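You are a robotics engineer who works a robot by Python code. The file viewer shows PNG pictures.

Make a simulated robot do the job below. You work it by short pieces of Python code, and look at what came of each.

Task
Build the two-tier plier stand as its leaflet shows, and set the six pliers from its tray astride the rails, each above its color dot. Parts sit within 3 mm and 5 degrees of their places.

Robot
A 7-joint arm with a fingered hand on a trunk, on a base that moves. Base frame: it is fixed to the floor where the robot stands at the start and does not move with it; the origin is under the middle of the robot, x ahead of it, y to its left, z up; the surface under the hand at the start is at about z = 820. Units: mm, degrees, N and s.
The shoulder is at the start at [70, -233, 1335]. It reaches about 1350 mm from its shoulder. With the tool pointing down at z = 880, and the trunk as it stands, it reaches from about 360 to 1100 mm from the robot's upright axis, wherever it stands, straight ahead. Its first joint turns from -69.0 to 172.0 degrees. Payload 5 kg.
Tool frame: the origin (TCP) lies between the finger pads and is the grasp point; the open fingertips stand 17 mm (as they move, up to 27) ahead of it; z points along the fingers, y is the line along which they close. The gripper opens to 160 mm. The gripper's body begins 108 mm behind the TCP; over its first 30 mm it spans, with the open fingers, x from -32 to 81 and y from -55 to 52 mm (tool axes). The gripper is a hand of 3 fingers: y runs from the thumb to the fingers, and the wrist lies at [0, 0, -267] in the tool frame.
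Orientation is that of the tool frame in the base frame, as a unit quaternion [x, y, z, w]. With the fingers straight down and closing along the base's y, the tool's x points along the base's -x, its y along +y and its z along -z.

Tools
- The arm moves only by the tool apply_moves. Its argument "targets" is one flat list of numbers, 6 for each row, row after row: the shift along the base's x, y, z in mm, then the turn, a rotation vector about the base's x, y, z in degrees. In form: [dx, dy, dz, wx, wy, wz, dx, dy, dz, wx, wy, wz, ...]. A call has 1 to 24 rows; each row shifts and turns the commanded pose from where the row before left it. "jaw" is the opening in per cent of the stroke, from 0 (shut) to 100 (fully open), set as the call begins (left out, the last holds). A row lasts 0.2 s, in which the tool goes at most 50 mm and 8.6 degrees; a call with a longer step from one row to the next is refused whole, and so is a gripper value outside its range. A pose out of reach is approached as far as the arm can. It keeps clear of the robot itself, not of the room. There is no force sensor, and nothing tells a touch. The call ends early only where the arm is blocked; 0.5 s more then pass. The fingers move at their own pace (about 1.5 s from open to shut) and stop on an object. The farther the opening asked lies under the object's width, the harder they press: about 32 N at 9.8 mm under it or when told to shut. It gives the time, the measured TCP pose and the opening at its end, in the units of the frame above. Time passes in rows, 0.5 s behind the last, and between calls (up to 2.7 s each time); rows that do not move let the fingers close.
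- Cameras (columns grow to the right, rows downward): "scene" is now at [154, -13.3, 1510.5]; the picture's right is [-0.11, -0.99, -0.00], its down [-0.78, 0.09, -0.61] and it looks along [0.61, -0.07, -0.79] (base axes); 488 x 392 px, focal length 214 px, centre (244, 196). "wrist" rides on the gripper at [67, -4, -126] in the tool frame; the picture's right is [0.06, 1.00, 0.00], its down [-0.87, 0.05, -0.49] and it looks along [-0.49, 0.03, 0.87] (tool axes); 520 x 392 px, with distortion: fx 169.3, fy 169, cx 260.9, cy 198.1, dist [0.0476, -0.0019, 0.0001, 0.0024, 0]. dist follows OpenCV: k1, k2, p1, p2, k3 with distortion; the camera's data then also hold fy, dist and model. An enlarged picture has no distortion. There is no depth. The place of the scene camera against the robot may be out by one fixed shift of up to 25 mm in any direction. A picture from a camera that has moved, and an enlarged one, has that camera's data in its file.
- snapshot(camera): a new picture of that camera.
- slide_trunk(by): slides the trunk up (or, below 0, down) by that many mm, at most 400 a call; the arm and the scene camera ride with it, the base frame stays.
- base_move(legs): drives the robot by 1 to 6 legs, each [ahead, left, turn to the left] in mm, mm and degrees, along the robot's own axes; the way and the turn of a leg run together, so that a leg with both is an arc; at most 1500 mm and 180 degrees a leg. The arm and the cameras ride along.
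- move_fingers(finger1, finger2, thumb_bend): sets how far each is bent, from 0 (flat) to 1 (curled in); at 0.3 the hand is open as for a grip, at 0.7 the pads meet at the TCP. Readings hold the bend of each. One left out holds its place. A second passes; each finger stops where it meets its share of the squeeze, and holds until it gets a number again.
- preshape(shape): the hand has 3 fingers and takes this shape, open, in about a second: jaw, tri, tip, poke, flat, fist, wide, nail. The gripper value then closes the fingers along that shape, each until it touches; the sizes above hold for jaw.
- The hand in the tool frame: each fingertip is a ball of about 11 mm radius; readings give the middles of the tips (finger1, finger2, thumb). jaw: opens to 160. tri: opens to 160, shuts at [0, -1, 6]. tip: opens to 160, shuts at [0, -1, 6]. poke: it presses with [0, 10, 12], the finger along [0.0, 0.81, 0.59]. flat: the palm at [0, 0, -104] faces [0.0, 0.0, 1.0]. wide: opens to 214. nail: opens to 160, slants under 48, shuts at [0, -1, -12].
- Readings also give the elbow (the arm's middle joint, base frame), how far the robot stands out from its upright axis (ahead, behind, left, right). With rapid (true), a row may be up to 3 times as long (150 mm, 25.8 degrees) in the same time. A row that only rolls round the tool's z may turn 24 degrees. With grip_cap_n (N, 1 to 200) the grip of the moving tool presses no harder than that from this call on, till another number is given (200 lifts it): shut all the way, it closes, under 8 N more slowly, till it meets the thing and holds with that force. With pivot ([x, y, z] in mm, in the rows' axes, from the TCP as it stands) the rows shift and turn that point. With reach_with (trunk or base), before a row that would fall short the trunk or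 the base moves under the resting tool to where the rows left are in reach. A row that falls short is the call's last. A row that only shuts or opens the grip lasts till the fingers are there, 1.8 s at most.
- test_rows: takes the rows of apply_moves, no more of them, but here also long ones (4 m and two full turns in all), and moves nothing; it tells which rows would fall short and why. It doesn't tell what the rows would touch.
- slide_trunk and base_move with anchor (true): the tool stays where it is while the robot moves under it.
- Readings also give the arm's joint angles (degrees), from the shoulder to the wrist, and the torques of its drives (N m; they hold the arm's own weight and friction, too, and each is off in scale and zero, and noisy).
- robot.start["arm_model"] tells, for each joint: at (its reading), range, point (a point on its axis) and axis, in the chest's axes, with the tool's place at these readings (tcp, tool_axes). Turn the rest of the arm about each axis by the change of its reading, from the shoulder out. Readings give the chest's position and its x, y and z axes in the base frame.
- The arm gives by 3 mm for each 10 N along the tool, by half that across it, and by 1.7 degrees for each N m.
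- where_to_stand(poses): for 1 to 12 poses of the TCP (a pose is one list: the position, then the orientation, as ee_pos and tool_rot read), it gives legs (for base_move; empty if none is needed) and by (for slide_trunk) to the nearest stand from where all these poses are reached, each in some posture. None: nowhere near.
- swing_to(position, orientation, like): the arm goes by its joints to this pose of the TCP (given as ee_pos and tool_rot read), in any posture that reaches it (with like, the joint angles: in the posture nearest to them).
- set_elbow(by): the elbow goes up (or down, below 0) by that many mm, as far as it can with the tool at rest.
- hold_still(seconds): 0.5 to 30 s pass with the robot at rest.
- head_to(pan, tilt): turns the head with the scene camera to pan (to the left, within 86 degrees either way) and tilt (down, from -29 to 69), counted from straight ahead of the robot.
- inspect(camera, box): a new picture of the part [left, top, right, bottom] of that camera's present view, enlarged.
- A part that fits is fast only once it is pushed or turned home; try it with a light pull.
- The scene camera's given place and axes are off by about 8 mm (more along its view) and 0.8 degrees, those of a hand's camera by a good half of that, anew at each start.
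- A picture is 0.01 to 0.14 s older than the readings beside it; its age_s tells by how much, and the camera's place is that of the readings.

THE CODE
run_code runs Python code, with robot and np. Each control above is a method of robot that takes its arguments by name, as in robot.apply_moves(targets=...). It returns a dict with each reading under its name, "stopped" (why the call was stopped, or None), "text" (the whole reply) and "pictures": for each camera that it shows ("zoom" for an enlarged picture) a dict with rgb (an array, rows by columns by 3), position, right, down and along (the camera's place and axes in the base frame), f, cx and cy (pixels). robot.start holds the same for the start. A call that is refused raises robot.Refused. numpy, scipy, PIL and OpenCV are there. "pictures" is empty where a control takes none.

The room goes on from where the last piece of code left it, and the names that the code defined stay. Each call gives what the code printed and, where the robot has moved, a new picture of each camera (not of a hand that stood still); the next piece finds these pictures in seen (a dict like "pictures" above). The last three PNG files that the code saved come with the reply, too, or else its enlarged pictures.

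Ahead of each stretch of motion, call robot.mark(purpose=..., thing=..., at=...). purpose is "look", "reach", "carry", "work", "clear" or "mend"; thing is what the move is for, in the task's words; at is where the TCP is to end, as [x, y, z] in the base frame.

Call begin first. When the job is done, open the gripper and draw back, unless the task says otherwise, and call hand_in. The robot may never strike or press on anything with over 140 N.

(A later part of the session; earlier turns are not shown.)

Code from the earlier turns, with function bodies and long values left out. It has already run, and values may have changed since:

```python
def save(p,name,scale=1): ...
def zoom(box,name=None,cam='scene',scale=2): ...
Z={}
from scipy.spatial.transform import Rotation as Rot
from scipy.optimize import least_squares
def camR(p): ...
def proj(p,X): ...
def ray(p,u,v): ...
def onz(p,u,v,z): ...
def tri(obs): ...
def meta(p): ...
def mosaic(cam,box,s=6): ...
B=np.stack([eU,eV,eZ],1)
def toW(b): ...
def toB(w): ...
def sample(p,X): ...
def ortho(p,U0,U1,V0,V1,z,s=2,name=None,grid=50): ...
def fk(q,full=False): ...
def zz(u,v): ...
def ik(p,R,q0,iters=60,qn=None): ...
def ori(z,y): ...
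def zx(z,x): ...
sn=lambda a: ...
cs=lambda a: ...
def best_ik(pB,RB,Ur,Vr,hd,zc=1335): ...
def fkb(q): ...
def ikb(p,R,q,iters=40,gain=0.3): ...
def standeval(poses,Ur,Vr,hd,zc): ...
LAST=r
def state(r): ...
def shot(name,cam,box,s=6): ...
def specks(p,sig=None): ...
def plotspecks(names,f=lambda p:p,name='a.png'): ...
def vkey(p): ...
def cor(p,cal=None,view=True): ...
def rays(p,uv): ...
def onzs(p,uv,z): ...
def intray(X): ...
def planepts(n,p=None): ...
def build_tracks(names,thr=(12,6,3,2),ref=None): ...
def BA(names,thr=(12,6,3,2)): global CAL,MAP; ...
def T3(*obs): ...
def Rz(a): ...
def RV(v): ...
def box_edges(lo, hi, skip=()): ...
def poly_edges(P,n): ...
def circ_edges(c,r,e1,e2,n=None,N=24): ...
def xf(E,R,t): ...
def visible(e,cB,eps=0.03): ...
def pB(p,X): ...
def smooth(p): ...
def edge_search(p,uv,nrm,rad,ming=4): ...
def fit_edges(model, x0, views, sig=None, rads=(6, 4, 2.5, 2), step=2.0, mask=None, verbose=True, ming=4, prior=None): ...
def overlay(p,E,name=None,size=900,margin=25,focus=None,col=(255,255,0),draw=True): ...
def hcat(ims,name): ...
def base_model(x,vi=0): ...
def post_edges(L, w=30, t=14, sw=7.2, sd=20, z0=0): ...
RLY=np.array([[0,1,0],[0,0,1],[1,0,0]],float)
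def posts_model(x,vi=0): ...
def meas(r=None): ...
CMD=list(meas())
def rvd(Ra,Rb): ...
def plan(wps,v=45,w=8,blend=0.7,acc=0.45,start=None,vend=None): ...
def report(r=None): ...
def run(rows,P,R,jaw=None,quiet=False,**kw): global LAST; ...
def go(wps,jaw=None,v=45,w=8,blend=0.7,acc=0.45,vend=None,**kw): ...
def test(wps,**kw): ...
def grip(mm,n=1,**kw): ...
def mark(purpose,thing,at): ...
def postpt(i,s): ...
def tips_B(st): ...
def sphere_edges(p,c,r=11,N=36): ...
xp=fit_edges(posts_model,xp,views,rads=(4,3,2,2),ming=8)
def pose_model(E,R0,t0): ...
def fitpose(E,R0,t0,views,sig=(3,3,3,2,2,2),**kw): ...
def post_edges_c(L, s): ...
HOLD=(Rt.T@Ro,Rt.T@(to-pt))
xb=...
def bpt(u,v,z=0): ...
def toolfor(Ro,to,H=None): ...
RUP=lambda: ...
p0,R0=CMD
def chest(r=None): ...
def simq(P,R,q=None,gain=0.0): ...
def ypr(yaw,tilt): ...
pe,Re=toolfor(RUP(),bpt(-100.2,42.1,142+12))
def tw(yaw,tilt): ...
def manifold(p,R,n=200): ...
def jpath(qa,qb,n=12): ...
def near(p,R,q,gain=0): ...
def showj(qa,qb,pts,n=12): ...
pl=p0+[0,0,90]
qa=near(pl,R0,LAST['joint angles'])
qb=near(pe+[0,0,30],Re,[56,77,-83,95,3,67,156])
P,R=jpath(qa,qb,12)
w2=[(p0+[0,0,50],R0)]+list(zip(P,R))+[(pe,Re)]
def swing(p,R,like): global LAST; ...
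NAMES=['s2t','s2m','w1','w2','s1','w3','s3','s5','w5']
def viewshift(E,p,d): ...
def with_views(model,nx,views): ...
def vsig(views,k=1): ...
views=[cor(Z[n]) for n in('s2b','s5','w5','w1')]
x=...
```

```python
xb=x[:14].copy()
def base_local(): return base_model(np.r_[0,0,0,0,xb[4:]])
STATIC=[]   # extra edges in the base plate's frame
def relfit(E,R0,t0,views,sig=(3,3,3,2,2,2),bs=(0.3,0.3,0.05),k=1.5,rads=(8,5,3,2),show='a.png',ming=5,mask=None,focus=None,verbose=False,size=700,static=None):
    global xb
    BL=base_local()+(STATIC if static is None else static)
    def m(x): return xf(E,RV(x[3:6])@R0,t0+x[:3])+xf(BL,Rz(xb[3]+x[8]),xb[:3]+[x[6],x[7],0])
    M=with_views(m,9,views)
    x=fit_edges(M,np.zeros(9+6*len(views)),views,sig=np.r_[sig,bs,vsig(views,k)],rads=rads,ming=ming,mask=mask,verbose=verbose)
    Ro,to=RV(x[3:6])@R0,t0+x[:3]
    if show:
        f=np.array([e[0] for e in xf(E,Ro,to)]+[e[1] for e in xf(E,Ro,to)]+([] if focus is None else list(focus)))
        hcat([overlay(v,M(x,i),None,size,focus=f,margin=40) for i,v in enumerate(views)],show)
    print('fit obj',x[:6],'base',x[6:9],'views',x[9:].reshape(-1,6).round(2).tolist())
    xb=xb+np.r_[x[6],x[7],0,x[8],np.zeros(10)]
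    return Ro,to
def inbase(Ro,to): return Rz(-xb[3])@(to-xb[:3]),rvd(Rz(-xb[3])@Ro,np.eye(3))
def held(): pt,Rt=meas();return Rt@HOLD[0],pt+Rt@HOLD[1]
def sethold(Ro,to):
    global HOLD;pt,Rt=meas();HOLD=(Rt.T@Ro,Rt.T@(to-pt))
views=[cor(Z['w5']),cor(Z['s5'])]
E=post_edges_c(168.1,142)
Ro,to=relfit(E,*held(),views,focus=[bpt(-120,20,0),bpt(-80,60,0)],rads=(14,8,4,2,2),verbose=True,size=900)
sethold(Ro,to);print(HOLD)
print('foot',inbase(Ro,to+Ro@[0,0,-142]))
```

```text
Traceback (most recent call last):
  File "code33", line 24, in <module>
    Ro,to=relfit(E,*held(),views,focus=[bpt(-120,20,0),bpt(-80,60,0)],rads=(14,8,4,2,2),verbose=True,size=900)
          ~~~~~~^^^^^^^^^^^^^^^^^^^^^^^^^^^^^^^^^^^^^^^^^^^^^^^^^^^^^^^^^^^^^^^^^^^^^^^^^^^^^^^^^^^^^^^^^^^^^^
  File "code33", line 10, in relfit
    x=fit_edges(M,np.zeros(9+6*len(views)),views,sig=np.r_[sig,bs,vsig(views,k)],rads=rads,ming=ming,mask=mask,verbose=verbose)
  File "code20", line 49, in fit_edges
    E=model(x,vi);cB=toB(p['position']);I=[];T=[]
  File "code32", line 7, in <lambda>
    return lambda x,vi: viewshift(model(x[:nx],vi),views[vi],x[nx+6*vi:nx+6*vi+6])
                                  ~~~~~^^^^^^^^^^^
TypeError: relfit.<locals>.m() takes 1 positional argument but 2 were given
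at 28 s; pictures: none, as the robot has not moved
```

```python
def xf(E,R,t):
    A=np.asarray(E,float).reshape(-1,4,3)@R.T;A[:,:2]+=t;return A
def cat(*Es): return np.concatenate([np.asarray(E,float).reshape(-1,4,3) for E in Es])
def fit_edges(model,x0,views,sig=None,rads=(6,4,2.5,2),step=2.0,mask=None,verbose=True,ming=4,prior=None):
    global FITSD,FITDATA
    x=np.array(x0,float);x0=x.copy();sig=np.full(len(x),10.) if sig is None else np.array(sig,float)
    for rad in rads:
        data=[]
        for vi,p in enumerate(views):
            E=cat(model(x,vi));cB=toB(p['position']);I=[];T=[]
            for i,e in enumerate(E):
                if not visible(e,cB): continue
                L=np.linalg.norm(e[1]-e[0]);n=max(1,int(L/step));m=min(1.0/L,0.3)
                I+=[i]*n;T+=list(np.linspace(m,1-m,n) if n>1 else [0.5])
            I=np.array(I,int);T=np.array(T)
            if len(I)==0: data.append(None);continue
            A=E[I,0];Bb=E[I,1];X=A+(Bb-A)*T[:,None]
            uv=pB(p,X);t=pB(p,X+(Bb-A)*1e-3)-uv;t/=np.linalg.norm(t,axis=1)[:,None]+1e-12;nrm=np.c_[-t[:,1],t[:,0]]
            uv=np.clip(uv,-9000,9000)
            rr=rad*(1 if p['cam']=='wrist' or rad<=2 else max(0.5,2/rad))
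            off,ok,g=edge_search(p,uv,nrm,rr,ming)
            ok&=((toW(X)-p['position'])@p['along'])>10
            if mask is not None: ok&=mask(vi,X,uv,I)
            data.append((I[ok],T[ok],(uv+nrm*off[:,None])[ok],nrm[ok],np.clip(g[ok]/15,0.3,1)))
        sc=max(0.7,rad/4)
        def res(x,raw=False):
            out=[]
            for vi,(p,d) in enumerate(zip(views,data)):
                if d is None or len(d[0])==0: out.append(np.zeros(0));continue
                E=cat(model(x,vi));A=E[d[0],0];Bb=E[d[0],1]
                e=((pB(p,A+(Bb-A)*d[1][:,None])-d[2])*d[3]).sum(1)
                out.append(e if raw else d[4]*np.sign(e)*np.sqrt(np.log1p((e/sc)**2)))
            return out if raw else np.concatenate(out+[(x-x0)/sig]+([prior(x)] if prior else []))
        so=least_squares(res,x,x_scale=np.minimum(sig,1),max_nfev=12);x=so.x
    FITSD=sd=np.sqrt(np.diag(np.linalg.inv(so.jac.T@so.jac)));FITDATA=(data,res(x,True))
    if verbose: print('x',x,'\nsd',sd,'\n n/med',[(len(e),round(float(np.median(np.abs(e))),2) if len(e) else 0) for e in res(x,True)])
    return x
def relfit(E,R0,t0,views,sig=(3,3,3,2,2,2),bs=(0.3,0.3,0.05),k=1.5,rads=(12,7,4,2,2),show='a.png',ming=5,mask=None,focus=None,verbose=False,size=800,static=None):
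    global xb
    BL=cat(base_local(),STATIC if static is None else static);E=cat(E)
    def m(x,vi=0): return cat(xf(E,RV(x[3:6])@R0,t0+x[:3]),xf(BL,Rz(xb[3]+x[8]),xb[:3]+[x[6],x[7],0]))
    M=with_views(m,9,views)
    x=fit_edges(M,np.zeros(9+6*len(views)),views,sig=np.r_[sig,bs,vsig(views,k)],rads=rads,ming=ming,mask=mask,verbose=verbose)
    Ro,to=RV(x[3:6])@R0,t0+x[:3]
    if show:
        f=np.array(list(xf(E,Ro,to)[:,:2].reshape(-1,3))+([] if focus is None else list(focus)))
        hcat([overlay(v,M(x,i),None,size,focus=f,margin=40) for i,v in enumerate(views)],show)
    print('fit obj',x[:6],'sd',FITSD[:6],'base',x[6:9],'views',x[9:].reshape(-1,6).round(2).tolist())
    print(' obj pts/med',[(int((d[0]<len(E)).sum()),round(float(np.median(np.abs(e[d[0]<len(E)]))),2)) for d,e in zip(*FITDATA) if d is not None and (d[0]<len(E)).any()])
    xb=xb+np.r_[x[6],x[7],0,x[8],np.zeros(10)]
    return Ro,to
def post_edges(L,w=30,t=14,sw=7.2,sd=20,z0=0):
    E=box_edges([-t/2,-w/2,0],[t/2,w/2,L],skip=[[0,0,1]])
    for s in(-1,1):
        P=[[s*t/2,-w/2,L],[s*t/2,-sw/2,L],[s*t/2,-sw/2,L-sd],[s*t/2,sw/2,L-sd],[s*t/2,sw/2,L],[s*t/2,w/2,L]]
        e=poly_edges(P,[s,0,0])[:5]
        for i in(0,4): e[i]=(e[i][0],e[i][1],e[i][2],np.array([0,0,1.]))
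        E+=e
        E.append((np.array([-t/2,s*w/2,L]),np.array([t/2,s*w/2,L]),np.array([0,s,0.]),np.array([0,0,1.])))
    return cat(E)
def posts_model(x,vi=0):
    w,t,sw,sd,L1,L2,z=x[:7]
    return cat(*[xf(post_edges((L1,L2)[i%2],w,t,sw,sd),Rz(x[9+3*i])@RLY,np.array([x[7+3*i],x[8+3*i],z-t/2])) for i in range(4)])
def base_model(x,vi=0):
    U,V,z,a,hu,hv,su,sv,sw,sl,du,dr,h,ov=x
    E=poly_edges([[-hu,hv+ov,0],[-hu,-hv+ov,0],[hu,-hv+ov,0],[hu,hv+ov,0]],[0,0,1])[:3]
    E+=[e for e in box_edges([-hu,-hv+ov,-h],[hu,hv+ov,0],skip=[[0,0,1],[0,1,0]])]
    for i in(-1,1):
        for j in(-1,1): E+=poly_edges([[i*su+a_*sw/2,j*sv+b_*sl/2,0] for a_,b_ in((-1,-1),(1,-1),(1,1),(-1,1))],[0,0,1])
    for i in(-1,0,1):
        for j in(-1,1): E+=circ_edges([i*du,j*sv,0.1],dr,[1,0,0],[0,1,0])
    return xf(E,Rz(a),np.array([U,V,z]))
E=post_edges_c(168.1,142)
Ro,to=relfit(E,*held(),views,focus=[bpt(-120,20,0),bpt(-80,60,0)],size=900)
sethold(Ro,to);print(HOLD)
print('foot',inbase(Ro,to+Ro@[0,0,-142]))
```

```text
fit obj [ 1.23 -0.62  0.68 -0.31  1.92 -0.19] sd [0.28 0.29 0.11 0.05 0.05 0.13] base [-0.15  0.1   0.03] views [[-0.72, 0.51, 0.19, -0.15, -0.23, 0.05], [0.45, -0.46, -0.79, 0.06, -0.0, -0.03]]
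 obj pts/med [(212, 0.18), (319, 0.25)]
(array([[-0.02, -0.01,  1.  ],
       [ 0.01,  1.  ,  0.01],
       [-1.  ,  0.01, -0.02]]), array([2.56, 0.23, 7.73]))
foot (array([-99.38,  39.72,  39.94]), array([-0.29,  1.79, -0.41]))
at 28 s; pictures: a.png
```

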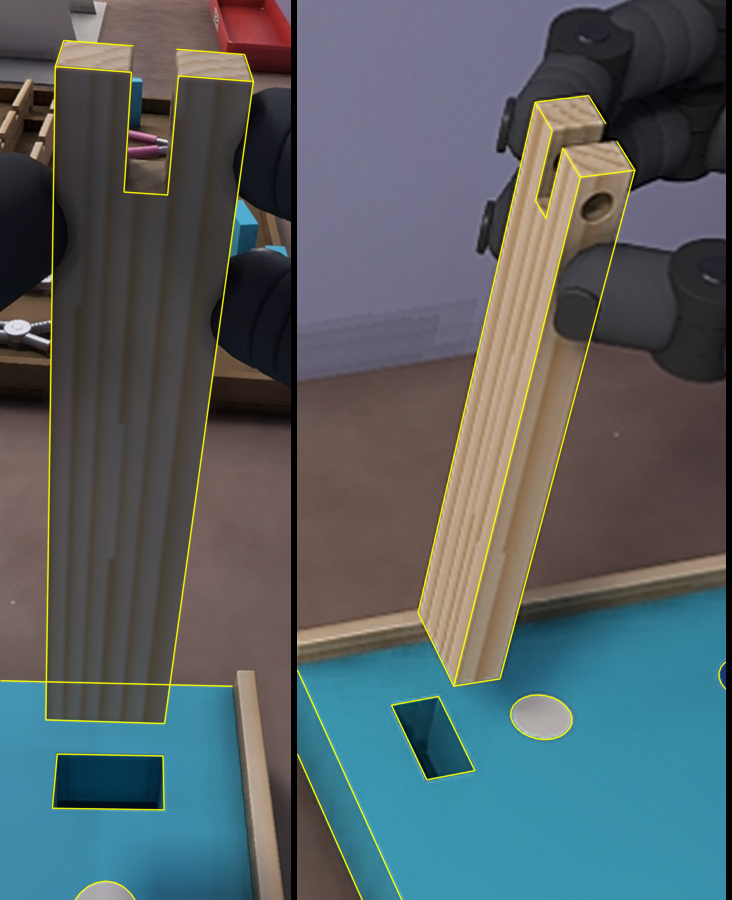

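```python
def cmd_for(Ro,to,Rd,td):
    D=Rd@Ro.T;return td+D@(CMD[0]-to),D@CMD[1]
SU,SV=100.1,42.05
def post_target(i,j,h,s): return Rz(xb[3]),bpt(i*SU,j*SV,h+s)
go([cmd_for(Ro,to,*post_target(-1,1,3,142))],v=20,vend=0.3)
def look_post(L,s,i,j,tag,rads=(6,4,2,2)):
    global Ro,to
    E=post_edges_c(L,s);R_,t_=held()
    pw=robot.snapshot(camera='wrist')['pictures']['wrist']
    shot('w'+tag,'wrist',[160,135,330,370],s=5)
    ps=Z['s5'];f=pB(dict(cor(ps),f=214,cx=244,cy=196),cat(xf(E,R_,t_),base_model(xb))[:,:2].reshape(-1,3))
    shot('s'+tag,'scene',[*(f.min(0)-6),*(f.max(0)+6)])
    def mask(vi,X,uv,I): return ~((I<len(E))&(X[:,2]<xb[2]+0.5))
    Ro,to=relfit(E,R_,t_,[cor(Z['w'+tag]),cor(Z['s'+tag])],focus=[bpt(i*SU-20,j*SV-20,0),bpt(i*SU+20,j*SV+20,0)],rads=rads,mask=mask,size=900)
    sethold(Ro,to);a,b=inbase(Ro,to+Ro@[0,0,-s]);print('foot off',a-[i*SU,j*SV,0],'tilt',b,'hold',HOLD[1])
look_post(168.1,142,-1,1,'6')
```

```text
t 29.5 pos [747.81 689.49 992.4 ] err [ 0.6  -1.54  0.83] rot err [ 0.03 -0.08  0.26] gap 26.0 stopped None 
 q [52.7, 75.4, -79.4, 94.6, -5.0, 66.1, 147.4] tau [29.51, 25.08, 20.2, 4.65, 2.56, 0.93, -0.01] 
 tips [[14.6, 22.8, 6.6], [-15.4, 22.3, 5.7], [-0.4, -23.7, 4.7]] [0.64, 0.64, 0.64]
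fit obj [ 1.19  0.49 -0.42 -0.01  0.07 -0.25] sd [0.27 0.28 0.1  0.05 0.05 0.13] base [-0.17  0.03  0.05] views [[-0.83, 0.53, 0.58, -0.17, -0.1, 0.09], [0.61, -1.15, -0.77, 0.1, 0.03, -0.06]]
 obj pts/med [(212, 0.15), (312, 0.21)]
foot off [ 0.4  -0.74  3.02] tilt [0.06 0.13 0.05] hold [2.11 0.68 6.54]
at 29 s; pictures: scene, wrist, a.png
```

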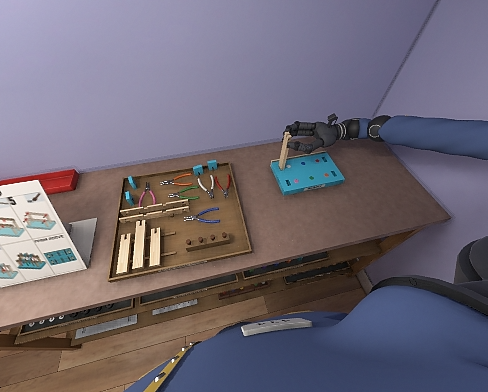

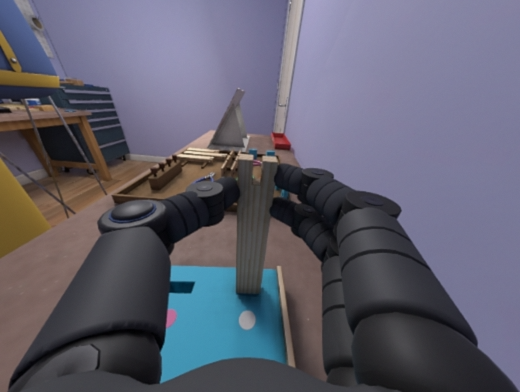

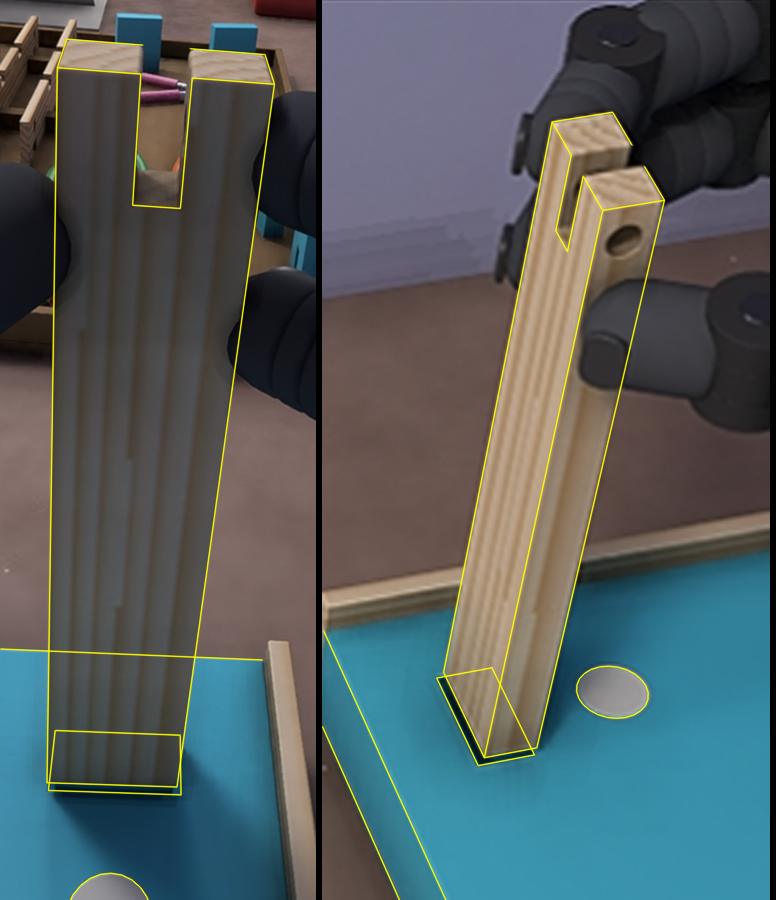

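```python
a=cmd_for(Ro,to,*post_target(-1,1,2,142));b=cmd_for(Ro,to,*post_target(-1,1,-5,142))
def rows_to(wps):
    P=np.array([CMD[0]]+[w[0] for w in wps]);R=[CMD[1]]+[w[1] for w in wps]
    return np.array([np.r_[toW(P[i+1]-P[i]),toW(rvd(R[i+1],R[i]))] for i in range(len(wps))]),P[1:],np.array(R[1:])
def lin(a,b,n): return [(a[0]+(b[0]-a[0])*t,RV(rvd(b[1],a[1])*t)@a[1]) for t in np.linspace(0,1,n+1)[1:]]
run(*rows_to([a]+lin(a,b,3)))
look_post(168.1,142,-1,1,'7')
im=ortho(cor(Z['w5']),720,770,585,635,849.4-23,12,None,10); im2=ortho(cor(Z['w5']),720,770,585,635,849.4,12,None,10);hcat([im,im2],'b.png');print(bpt(-SU,-SV))
```

```text
t 30.8 pos [746.95 692.27 982.9 ] err [ 0.47  0.38 -0.66] rot err [ 0.06 -0.07  0.2 ] gap 26.3 stopped None 
 q [54.2, 74.9, -81.9, 94.0, -3.6, 66.2, 147.8] tau [28.2, 24.31, 20.35, 4.91, 2.67, 0.72, -0.13] 
 tips [[14.6, 22.8, 6.6], [-15.4, 22.3, 5.7], [-0.4, -23.7, 4.7]] [0.64, 0.64, 0.64]
fit obj [-0.21 -0.8   1.18 -0.34 -0.11  0.03] sd [0.27 0.28 0.13 0.06 0.06 0.15] base [0.   0.02 0.01] views [[-0.15, 0.3, -0.17, -0.15, -0.13, -0.02], [0.48, -0.82, -0.87, 0.1, 0.02, -0.07]]
 obj pts/med [(193, 0.15), (287, 0.21)]
foot off [-0.08  0.34 -5.32] tilt [-0.32 -0.09 -0.04] hold [ 3.3  -0.1   6.75]
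[743.06 606.8  849.35]
at 31 s; pictures: scene, wrist, a.png, b.png
```

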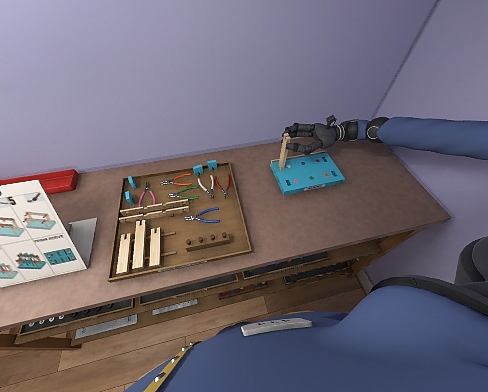

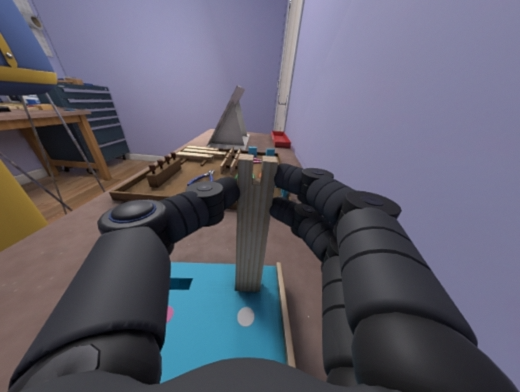

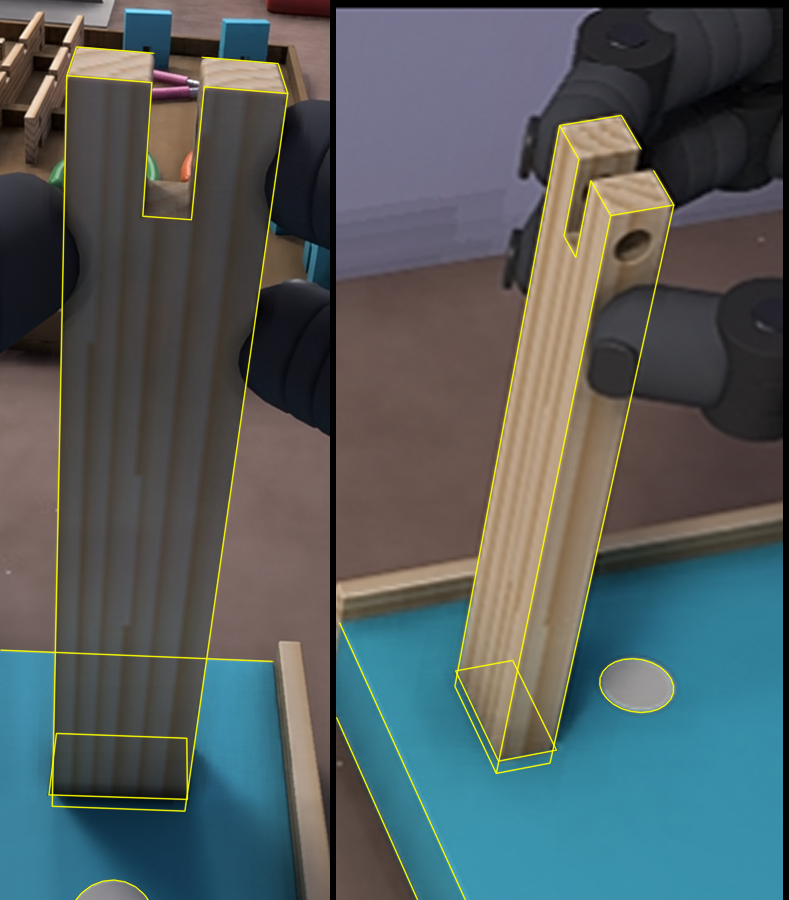

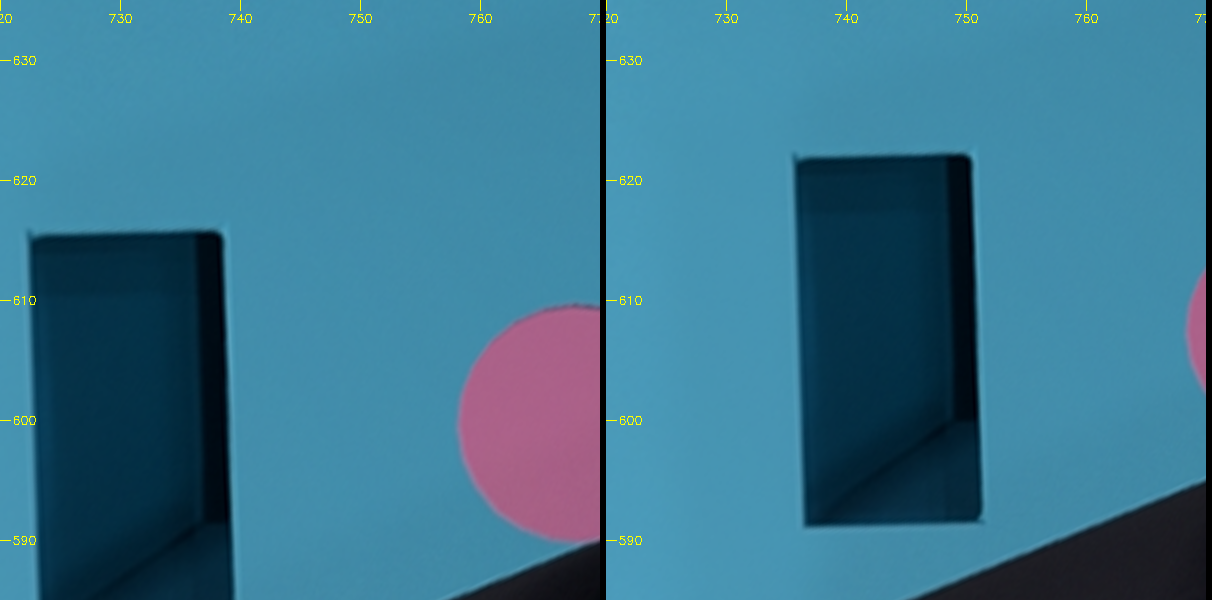

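```python
b=cmd_for(Ro,to,*post_target(-1,1,-24.5,142))
go([b],v=6,acc=0.7,vend=0.5)
look_post(168.1,142,-1,1,'8')
```

```text
t 32.0 pos [747.3  692.64 965.  ] err [0.49 1.85 0.63] rot err [-0.19  0.06  0.16] gap 25.9 stopped None 
 q [53.1, 74.0, -82.2, 92.8, -3.3, 66.6, 146.5] tau [28.21, 23.8, 17.92, 4.05, 1.95, 0.4, -0.22] 
 tips [[14.4, 22.1, 6.2], [-15.4, 22.3, 5.7], [0.5, -23.4, 4.1]] [0.64, 0.65, 0.64]
fit obj [-0.67 -1.75 -0.35  0.39 -0.44 -0.65] sd [0.27 0.28 0.12 0.06 0.06 0.15] base [-0.1  -0.04  0.01] views [[-0.54, 0.02, -0.42, -0.05, -0.1, 0.02], [0.36, -0.82, -0.91, 0.1, 0.01, -0.09]]
 obj pts/med [(173, 0.17), (258, 0.21)]
foot off [  0.24   0.13 -23.54] tilt [ 0.12 -0.31 -0.71] hold [ 2.99 -1.84  7.46]
at 32 s; pictures: scene, wrist, a.png
```

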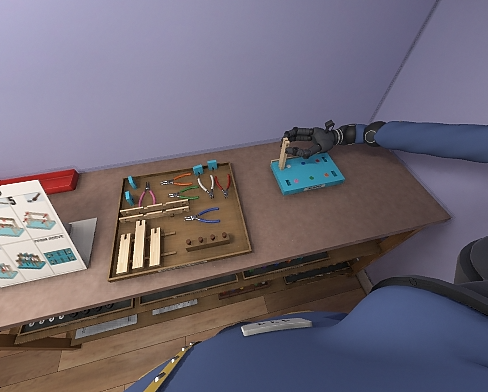

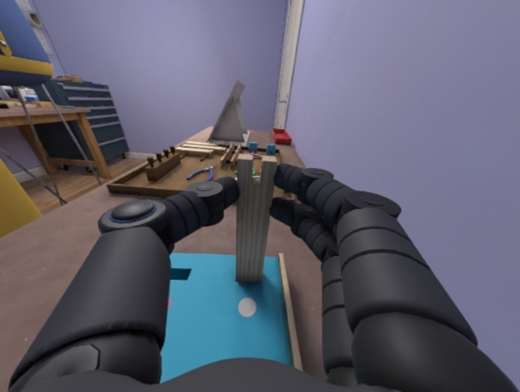

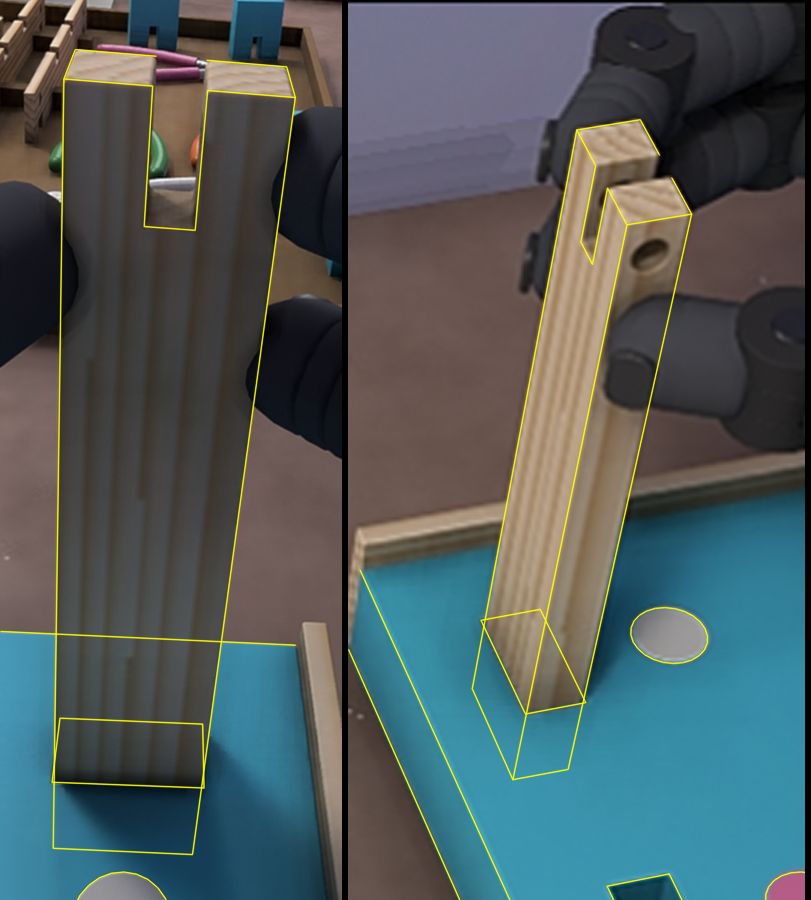

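```python
go([(CMD[0]-[0,0,2.5],None)],v=6,acc=1)
look_post(168.1,142,-1,1,'9')
```

```text
t 32.3 pos [746.27 690.81 965.5 ] err [-0.53  0.01  3.63] rot err [-0.11 -0.08  0.16] gap 25.9 stopped None 
 q [53.0, 74.0, -82.2, 92.8, -3.3, 66.6, 146.4] tau [24.36, 22.84, 15.39, 3.72, 1.22, -0.11, -0.21] 
 tips [[14.4, 22.1, 6.2], [-15.4, 22.3, 5.7], [0.5, -23.4, 4.1]] [0.64, 0.64, 0.64]
fit obj [-0.04 -0.34  1.01  1.28 -0.48  0.18] sd [0.28 0.28 0.13 0.07 0.07 0.16] base [-0.09  0.02 -0.02] views [[-0.47, 0.26, -0.95, 0.06, -0.04, -0.09], [0.28, -0.56, -0.25, 0.06, 0.02, -0.08]]
 obj pts/med [(67, 0.92), (261, 0.17)]
foot off [  0.82   1.25 -21.99] tilt [ 1.47 -0.97 -0.52] hold [ 4.   -2.16  7.49]
at 32 s; pictures: scene, wrist, a.png
```

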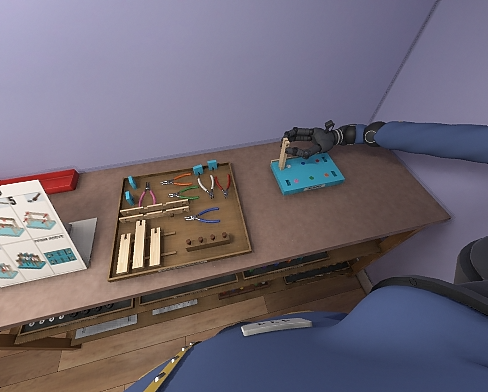

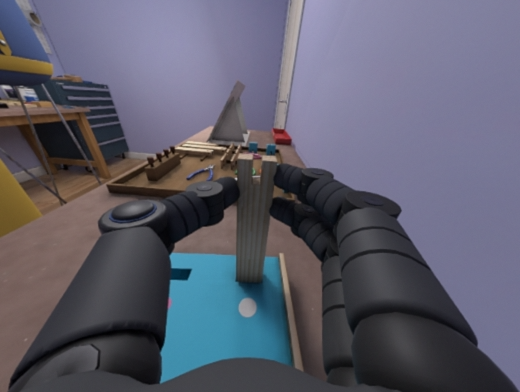

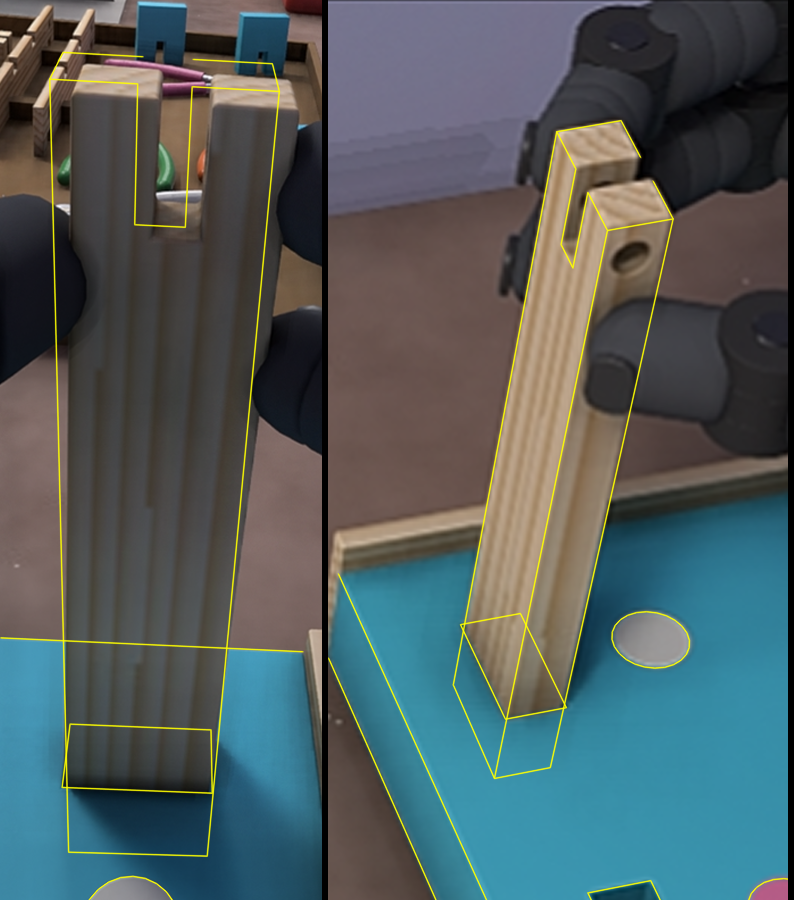

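```python
mark('clear','tall post',CMD[0])
LAST=robot.preshape(shape='tip');report()
shot('w10','wrist',[40,100,480,392],s=3); shot('s10','scene',[255,90,370,205])
save(Z['w10'],'a.png',0.8); save(Z['s10'],'b.png',1.3)
```

```text
t 33.2 pos [746.16 689.69 962.  ] err [-0.64 -1.1   0.13] rot err [-0.25 -0.16  0.16] gap 158.6 stopped None 
 q [52.9, 74.0, -82.2, 92.8, -3.3, 66.5, 146.3] tau [30.47, 25.76, 19.83, 5.91, 2.49, 0.65, -0.19] 
 tips [[15.2, 85.6, 7.9], [-14.5, 86.0, 7.8], [0.2, -89.4, 5.9]] [0.32, 0.32, 0.32]
at 33 s; pictures: scene, wrist, a.png, b.png
```

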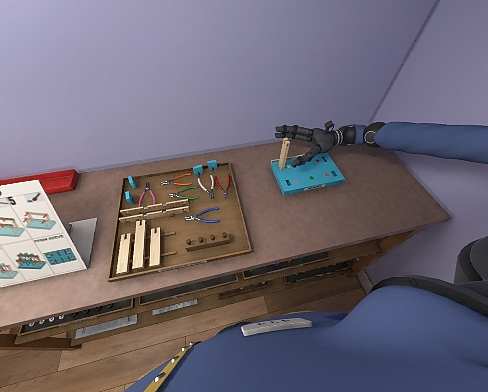

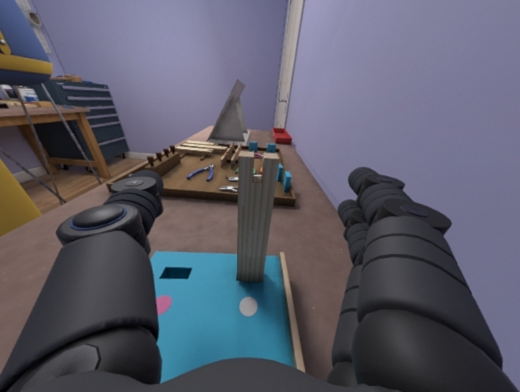

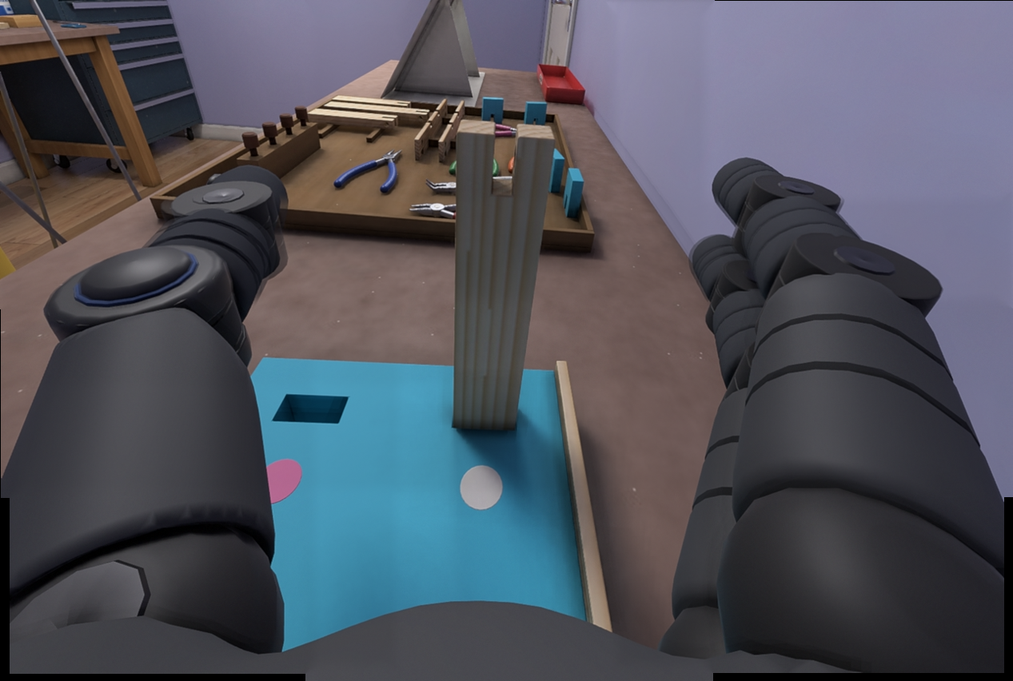

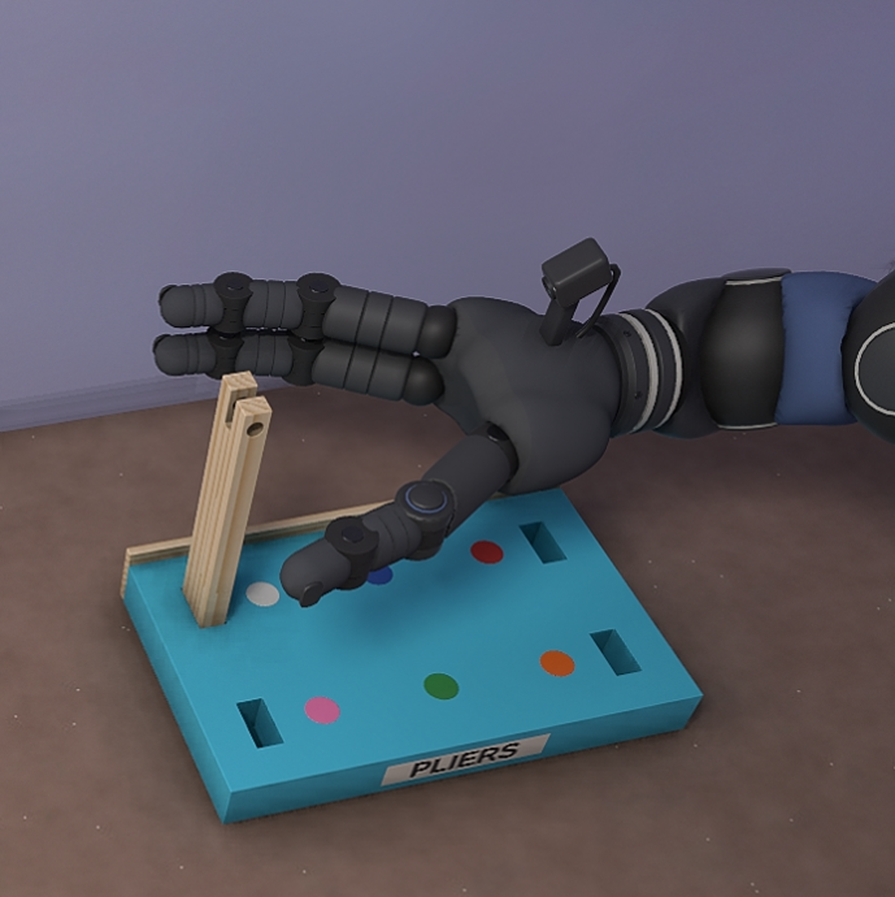

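```python
views=[cor(Z[n]) for n in('s2t','s1','w1','w2','w3')]
xp=fit_edges(posts_model,xp+np.r_[0,0,0,0,0,0,-1.5,np.zeros(12)],views,rads=(6,3,2,2),ming=8)
QPICK=[110,-1,-128,114,-47,4,-65]
def jway(pa,Ra,qa,pb,Rb,qb,n=10,bump=0,straight=0.7):
    qa=near(pa,Ra,qa);qb=near(pb,Rb,qb);P,R=jpath(qa,qb,n);t=np.linspace(0,1,n+1)[1:,None]
    Pl=pa+(pb-pa)*t;P=P*(1-straight)+Pl*straight+np.array([0,0,bump])*np.sin(np.pi*t)
    P[-1]=pb;R[-1]=Rb
    return list(zip(P,R))
RP=Rz(xp[12])@zx([0,0,-1],[0,1,0])
g=postpt(1,168.2-15.3)+[0.5,0,xp[6]-4.5+5.5];print(g)
p0,R0=CMD;pa=p0+[5,0,75]
wp=[(pa,R0)]+jway(pa,R0,LAST['joint angles'],g+[0,0,70],RP,QPICK,bump=20)+[(g+[0,0,22],RP)]
test(wp,w=8.4)
for p,r in wp: print(p.round(),r[:,2])
```

```text
x [ 29.82  13.65   7.07  20.03 129.97 168.01 847.47 134.09 382.22  -0.27 179.82 386.93  -0.27 231.02 384.17  -0.25 274.03 386.5   -0.24] 
sd [0.01 0.04 0.03 0.04 0.04 0.04 0.02 0.03 0.04 0.02 0.02 0.04 0.01 0.03 0.04 0.02 0.02 0.04 0.01] 
 n/med [(1179, 0.14), (1199, 0.13), (521, 0.2), (618, 0.24), (798, 0.23)]
[181.04 539.83 848.47]
36 rows: every row is in reach
fingertips at the last pose, as now bent (base frame): [[613.0, 66.0, 864.0], [588.0, 50.0, 864.0], [507.0, 208.0, 865.0]]
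[ 752.  691. 1037.] [-1.   -0.02 -0.02]
[ 678.  685. 1031.] [-0.99 -0.11 -0.03]
[ 604.  674. 1028.] [-0.97 -0.21 -0.07]
[ 532.  657. 1023.] [-0.94 -0.31 -0.15]
[ 465.  637. 1017.] [-0.87 -0.41 -0.27]
[ 403.  615. 1007.] [-0.78 -0.48 -0.41]
[347. 592. 993.] [-0.66 -0.5  -0.57]
[298. 572. 975.] [-0.51 -0.47 -0.72]
[254. 555. 955.] [-0.34 -0.37 -0.86]
[216. 545. 936.] [-0.16 -0.21 -0.96]
[181. 540. 918.] [ 0.  0. -1.]
[181. 540. 870.] [ 0.  0. -1.]
at 33 s; pictures: scene, wrist
```

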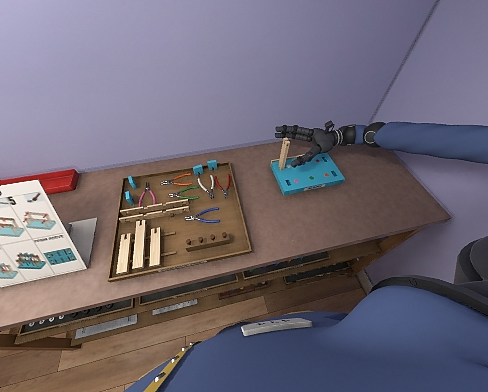

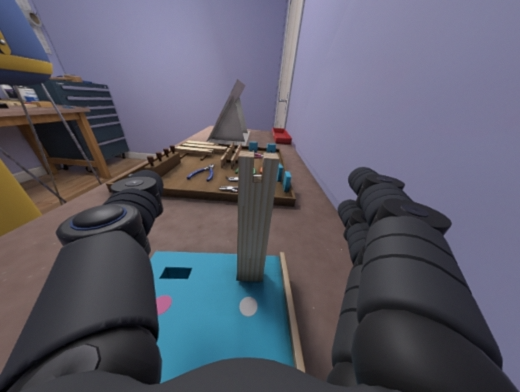

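```python
def intool(n,X): p,R=meas(Z[n]['st']);return R.T@(X-p)
for nm,a,b in [('f1 PIP',(400,160),(798,523)),('f1 DIP',(341,186),(641,440)),('th PIP',(484,314),(97,548)),('th DIP',(402,298),(304,486))]:
    X,e=T3(('s5',*a,1.1),('w5',*b,.6));print('gap26',nm,intool('w5',X),e)
for nm,a,b in [('f1 PIP',(317,286),(864,259)),('f1 DIP',(233,285),(797,186)),('th PIP',(427,496),(135,272)),('th DIP',(351,535),(224,196))]:
    X,e=T3(('s10',*a,1.3),('w10',*b,.8));print('open',nm,intool('w10',X),e)
def onplane(p,u,v,P0,n):
    c=toB(p['position']);d=toB(ray(p,u,v));return c+d*((P0-c)@n)/(d@n)
p=cor(Z['s5']);pt,Rt=meas(Z['s5']['st'])
for nm,uv,x in [('f1 MCP',(516,183),15),('f2 MCP',(497,238),-15),('th MCP',(566,292),0),('cam',(640,122),67),('J6 hub',(770,225),0),('J5 hub',(925,243),45)]:
    print(nm,Rt.T@(onplane(p,uv[0]/1.1,uv[1]/1.1,pt+Rt@[x,0,0],Rt[:,0])-pt))
```

```text
gap26 f1 PIP [ 27.33  57.23 -49.48] [0.4 0.4]
gap26 f1 DIP [ 26.27  42.82 -10.13] [0.5 0.5]
gap26 th PIP [ 15.56 -59.13 -51.07] [0.2 0.2]
gap26 th DIP [ 12.28 -34.85 -17.29] [0.1 0.1]
open f1 PIP [ 27.68  71.21 -58.68] [0.3 0.3]
open f1 DIP [ 26.9   83.72 -19.12] [0.3 0.3]
open th PIP [ 15.65 -68.07 -58.87] [0.7 0.7]
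open th DIP [ 11.92 -78.03 -17.68] [1.8 1.8]
f1 MCP [  15.     41.11 -114.68]
f2 MCP [ -15.     33.94 -109.3 ]
th MCP [  -0.    -34.97 -113.59]
cam [  67.      8.81 -152.49]
J6 hub [   0.     -5.45 -251.51]
J5 hub [  45.    -87.51 -268.11]
at 33 s; pictures: none, as the robot has not moved
```

```python
def hand_spheres(gap):
    yt=gap/2+11;t=(yt-23)/(91-23);S=[]
    def link(a,b,ra,rb,tag,n=5):
        for s in np.linspace(0,1,n): S.append((*(np.array(a,float)*(1-s)+np.array(b,float)*s),ra*(1-s)+rb*s,tag))
    def L(a,b): return np.array(a,float)*(1-t)+np.array(b,float)*t
    for x,tag in((15,1),(-15,2)):
        pip=[x,*L((57,-49.5),(72,-59))];dip=[x,*L((42.8,-10),(84,-19))];tip=[x,yt,6]
        link(tip,dip,10.5,11.5,tag);link(dip,pip,11.5,14,tag+10);link(pip,[x,38,-110],14,14,tag+20)
    pip=[0,*L((-59,-51),(-69,-59))];dip=[0,*L((-35,-17),(-79,-18))]
    link([0,-yt-1,5],dip,11,12,3);link(dip,pip,12,16.5,13);link(pip,[0,-35,-112],16.5,16,23)
    for y in(-25,0,25): S.append((0,y,-137,34,30))
    link([-25,0,-110],[-25,0,-150],14,14,30,3)
    link([67,-4,-132],[70,-4,-155],19,19,31,2)
    link([0,0,-175],[0,0,-215],36,40,32,3);S.append((0,0,-267,56,33))
    return np.array(S)
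OBS={}
def obox(name,c,h,R=np.eye(3)): OBS[name]=(np.array(c,float),np.array(h,float),R)
def sdist(X,r,b):
    c,h,R=b;d=np.abs((X-c)@R)-h;return np.linalg.norm(np.maximum(d,0),axis=-1)+np.minimum(d.max(-1),0)-r
obox('bench',[400,600,800],[900,290,20]);obox('wall',[400,930,1200],[1500,50,1200]);obox('wallR',[1360,400,1200],[50,1000,1200])
obox('leaflet',[-190,530,930],[225,120,125]);obox('trayfloor',[313,574,822.6],[222,210,3])
for n,c,h in [('tL',[94.5,574,831],[3,210,11]),('tR',[532,574,831],[3,210,11]),('tF',[313,367,831],[222,3,11]),('tB',[313,781,831],[222,3,11])]: obox(n,c,h)
obox('rail1',[229,572.5,841],[120,3,15]);obox('rail2',[229,604.5,841],[120,3,15]);obox('pins',[401,423,854],[72,12,29])
obox('div1',[138,654,850],[7,18,26]);obox('div2',[142,730,850],[9,18,26]);obox('div3',[402,742,850],[18,10,26]);obox('div4',[463,760,850],[18,7,26])
for i in range(3): L_=(130,168)[i%2];obox('lpost%d'%i,postpt(i,L_/2)+[0,0,xp[6]-7],[15,L_/2,7])
def setbase():
    R=Rz(xb[3]);obox('base',bpt(0,0,-15),[130,80,15],R);obox('strip',bpt(0,83,-9),[130,3,21],R)
def addpost(i,j): L_=(130,168)[j>0]-23.5;obox('post%d%d'%(i,j),bpt(i*SU,j*SV,L_/2),[7,15,L_/2],Rz(xb[3]))
setbase();addpost(-1,1)
def check(wps,gap,heldS=None,ignore=(),thr=25,arm=True,start=None,**kw):
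    rows,P,R=plan(wps,start=start,**kw);s=start or CMD;P=np.r_[[s[0]],P];R=np.r_[[s[1]],R];H=hand_spheres(gap)
    if heldS is not None: H=np.r_[H,np.c_[heldS,np.full(len(heldS),99)]]
    best={}
    for i in range(len(P)-1):
        for t in(0.25,0.5,0.75,1):
            p=P[i]*(1-t)+P[i+1]*t;r=RV(rvd(R[i+1],R[i])*t)@R[i];X=H[:,:3]@r.T+p
            for n,b in OBS.items():
                if n in ignore: continue
                d=sdist(X,H[:,3],b);k=d.argmin()
                if d[k]<best.get(n,(thr,))[0]: best[n]=(round(float(d[k]),1),i+t,int(H[k,4]))
    print(len(rows),'rows; nearest (mm,row,part):',dict(sorted(best.items(),key=lambda a:a[1][0])))
g=postpt(1,168-14.6)+[0.5,0,xp[6]-4.3+5.7];print(g)
pa=p0+[15,0,115]
wp=[(p0+[5,0,60],R0)]+jway(pa,R0,LAST['joint angles'],g+[0,0,70],RP,QPICK,bump=45)+[(g+[0,0,25],RP)]
wp.insert(1,(pa,R0))
check(wp,40,w=8.4);test(wp,w=8.4);
```

```text
[181.04 540.33 848.87]
37 rows; nearest (mm,row,part): {'post-11': (5.0, 0.25, 1), 'rail1': (8.1, 37, 1), 'lpost2': (13.1, 37, 2), 'lpost1': (15.8, 37, 3), 'lpost0': (24.5, 37, 3)}
37 rows: every row is in reach
fingertips at the last pose, as now bent (base frame): [[613.0, 66.0, 867.0], [588.0, 50.0, 867.0], [507.0, 208.0, 868.0]]
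at 33 s; pictures: scene, wrist
```

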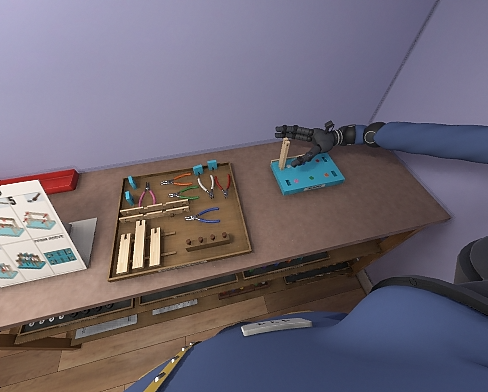

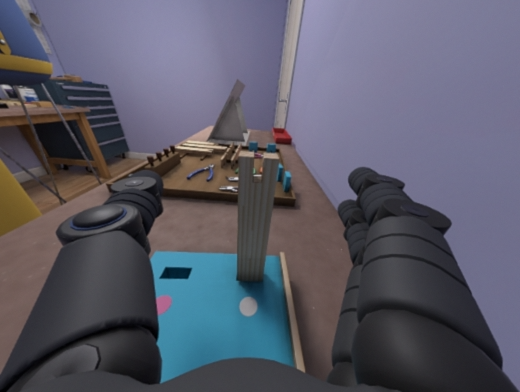

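```python
check(wp[2:],40,w=8.4,start=[pa,R0],thr=60)
mark('reach','tall post',g)
go(wp,jaw=40/1.6,w=8.4)
shot('w11','wrist',[100,20,420,320],s=5); shot('s11','scene',[105,170,220,290])
save(Z['w11'],'a.png',0.6); save(Z['s11'],'b.png',1.3)
```

```text
34 rows; nearest (mm,row,part): {'rail1': (8.1, 34, 1), 'lpost2': (13.1, 34, 2), 'lpost1': (15.8, 34, 3), 'lpost0': (24.5, 34, 3), 'trayfloor': (31.8, 34, 1), 'rail2': (37.3, 34, 1), 'bench': (37.4, 34, 1), 'post-11': (39.7, 5.75, 30), 'tL': (47.1, 34, 3)}
t 43.2 pos [180.57 539.96 874.1 ] err [-0.47 -0.37  0.23] rot err [0.06 0.22 0.18] gap 40.4 stopped None 
 q [109.6, -7.1, -124.9, 104.7, -49.5, 9.8, -64.6] tau [50.02, 5.89, 14.39, -3.93, 0.28, -0.2, -0.2] 
 tips [[15.2, 30.0, 6.0], [-15.6, 30.0, 6.2], [-0.1, -32.1, 5.0]] [0.6, 0.6, 0.6]
at 43 s; pictures: scene, wrist, a.png, b.png
```

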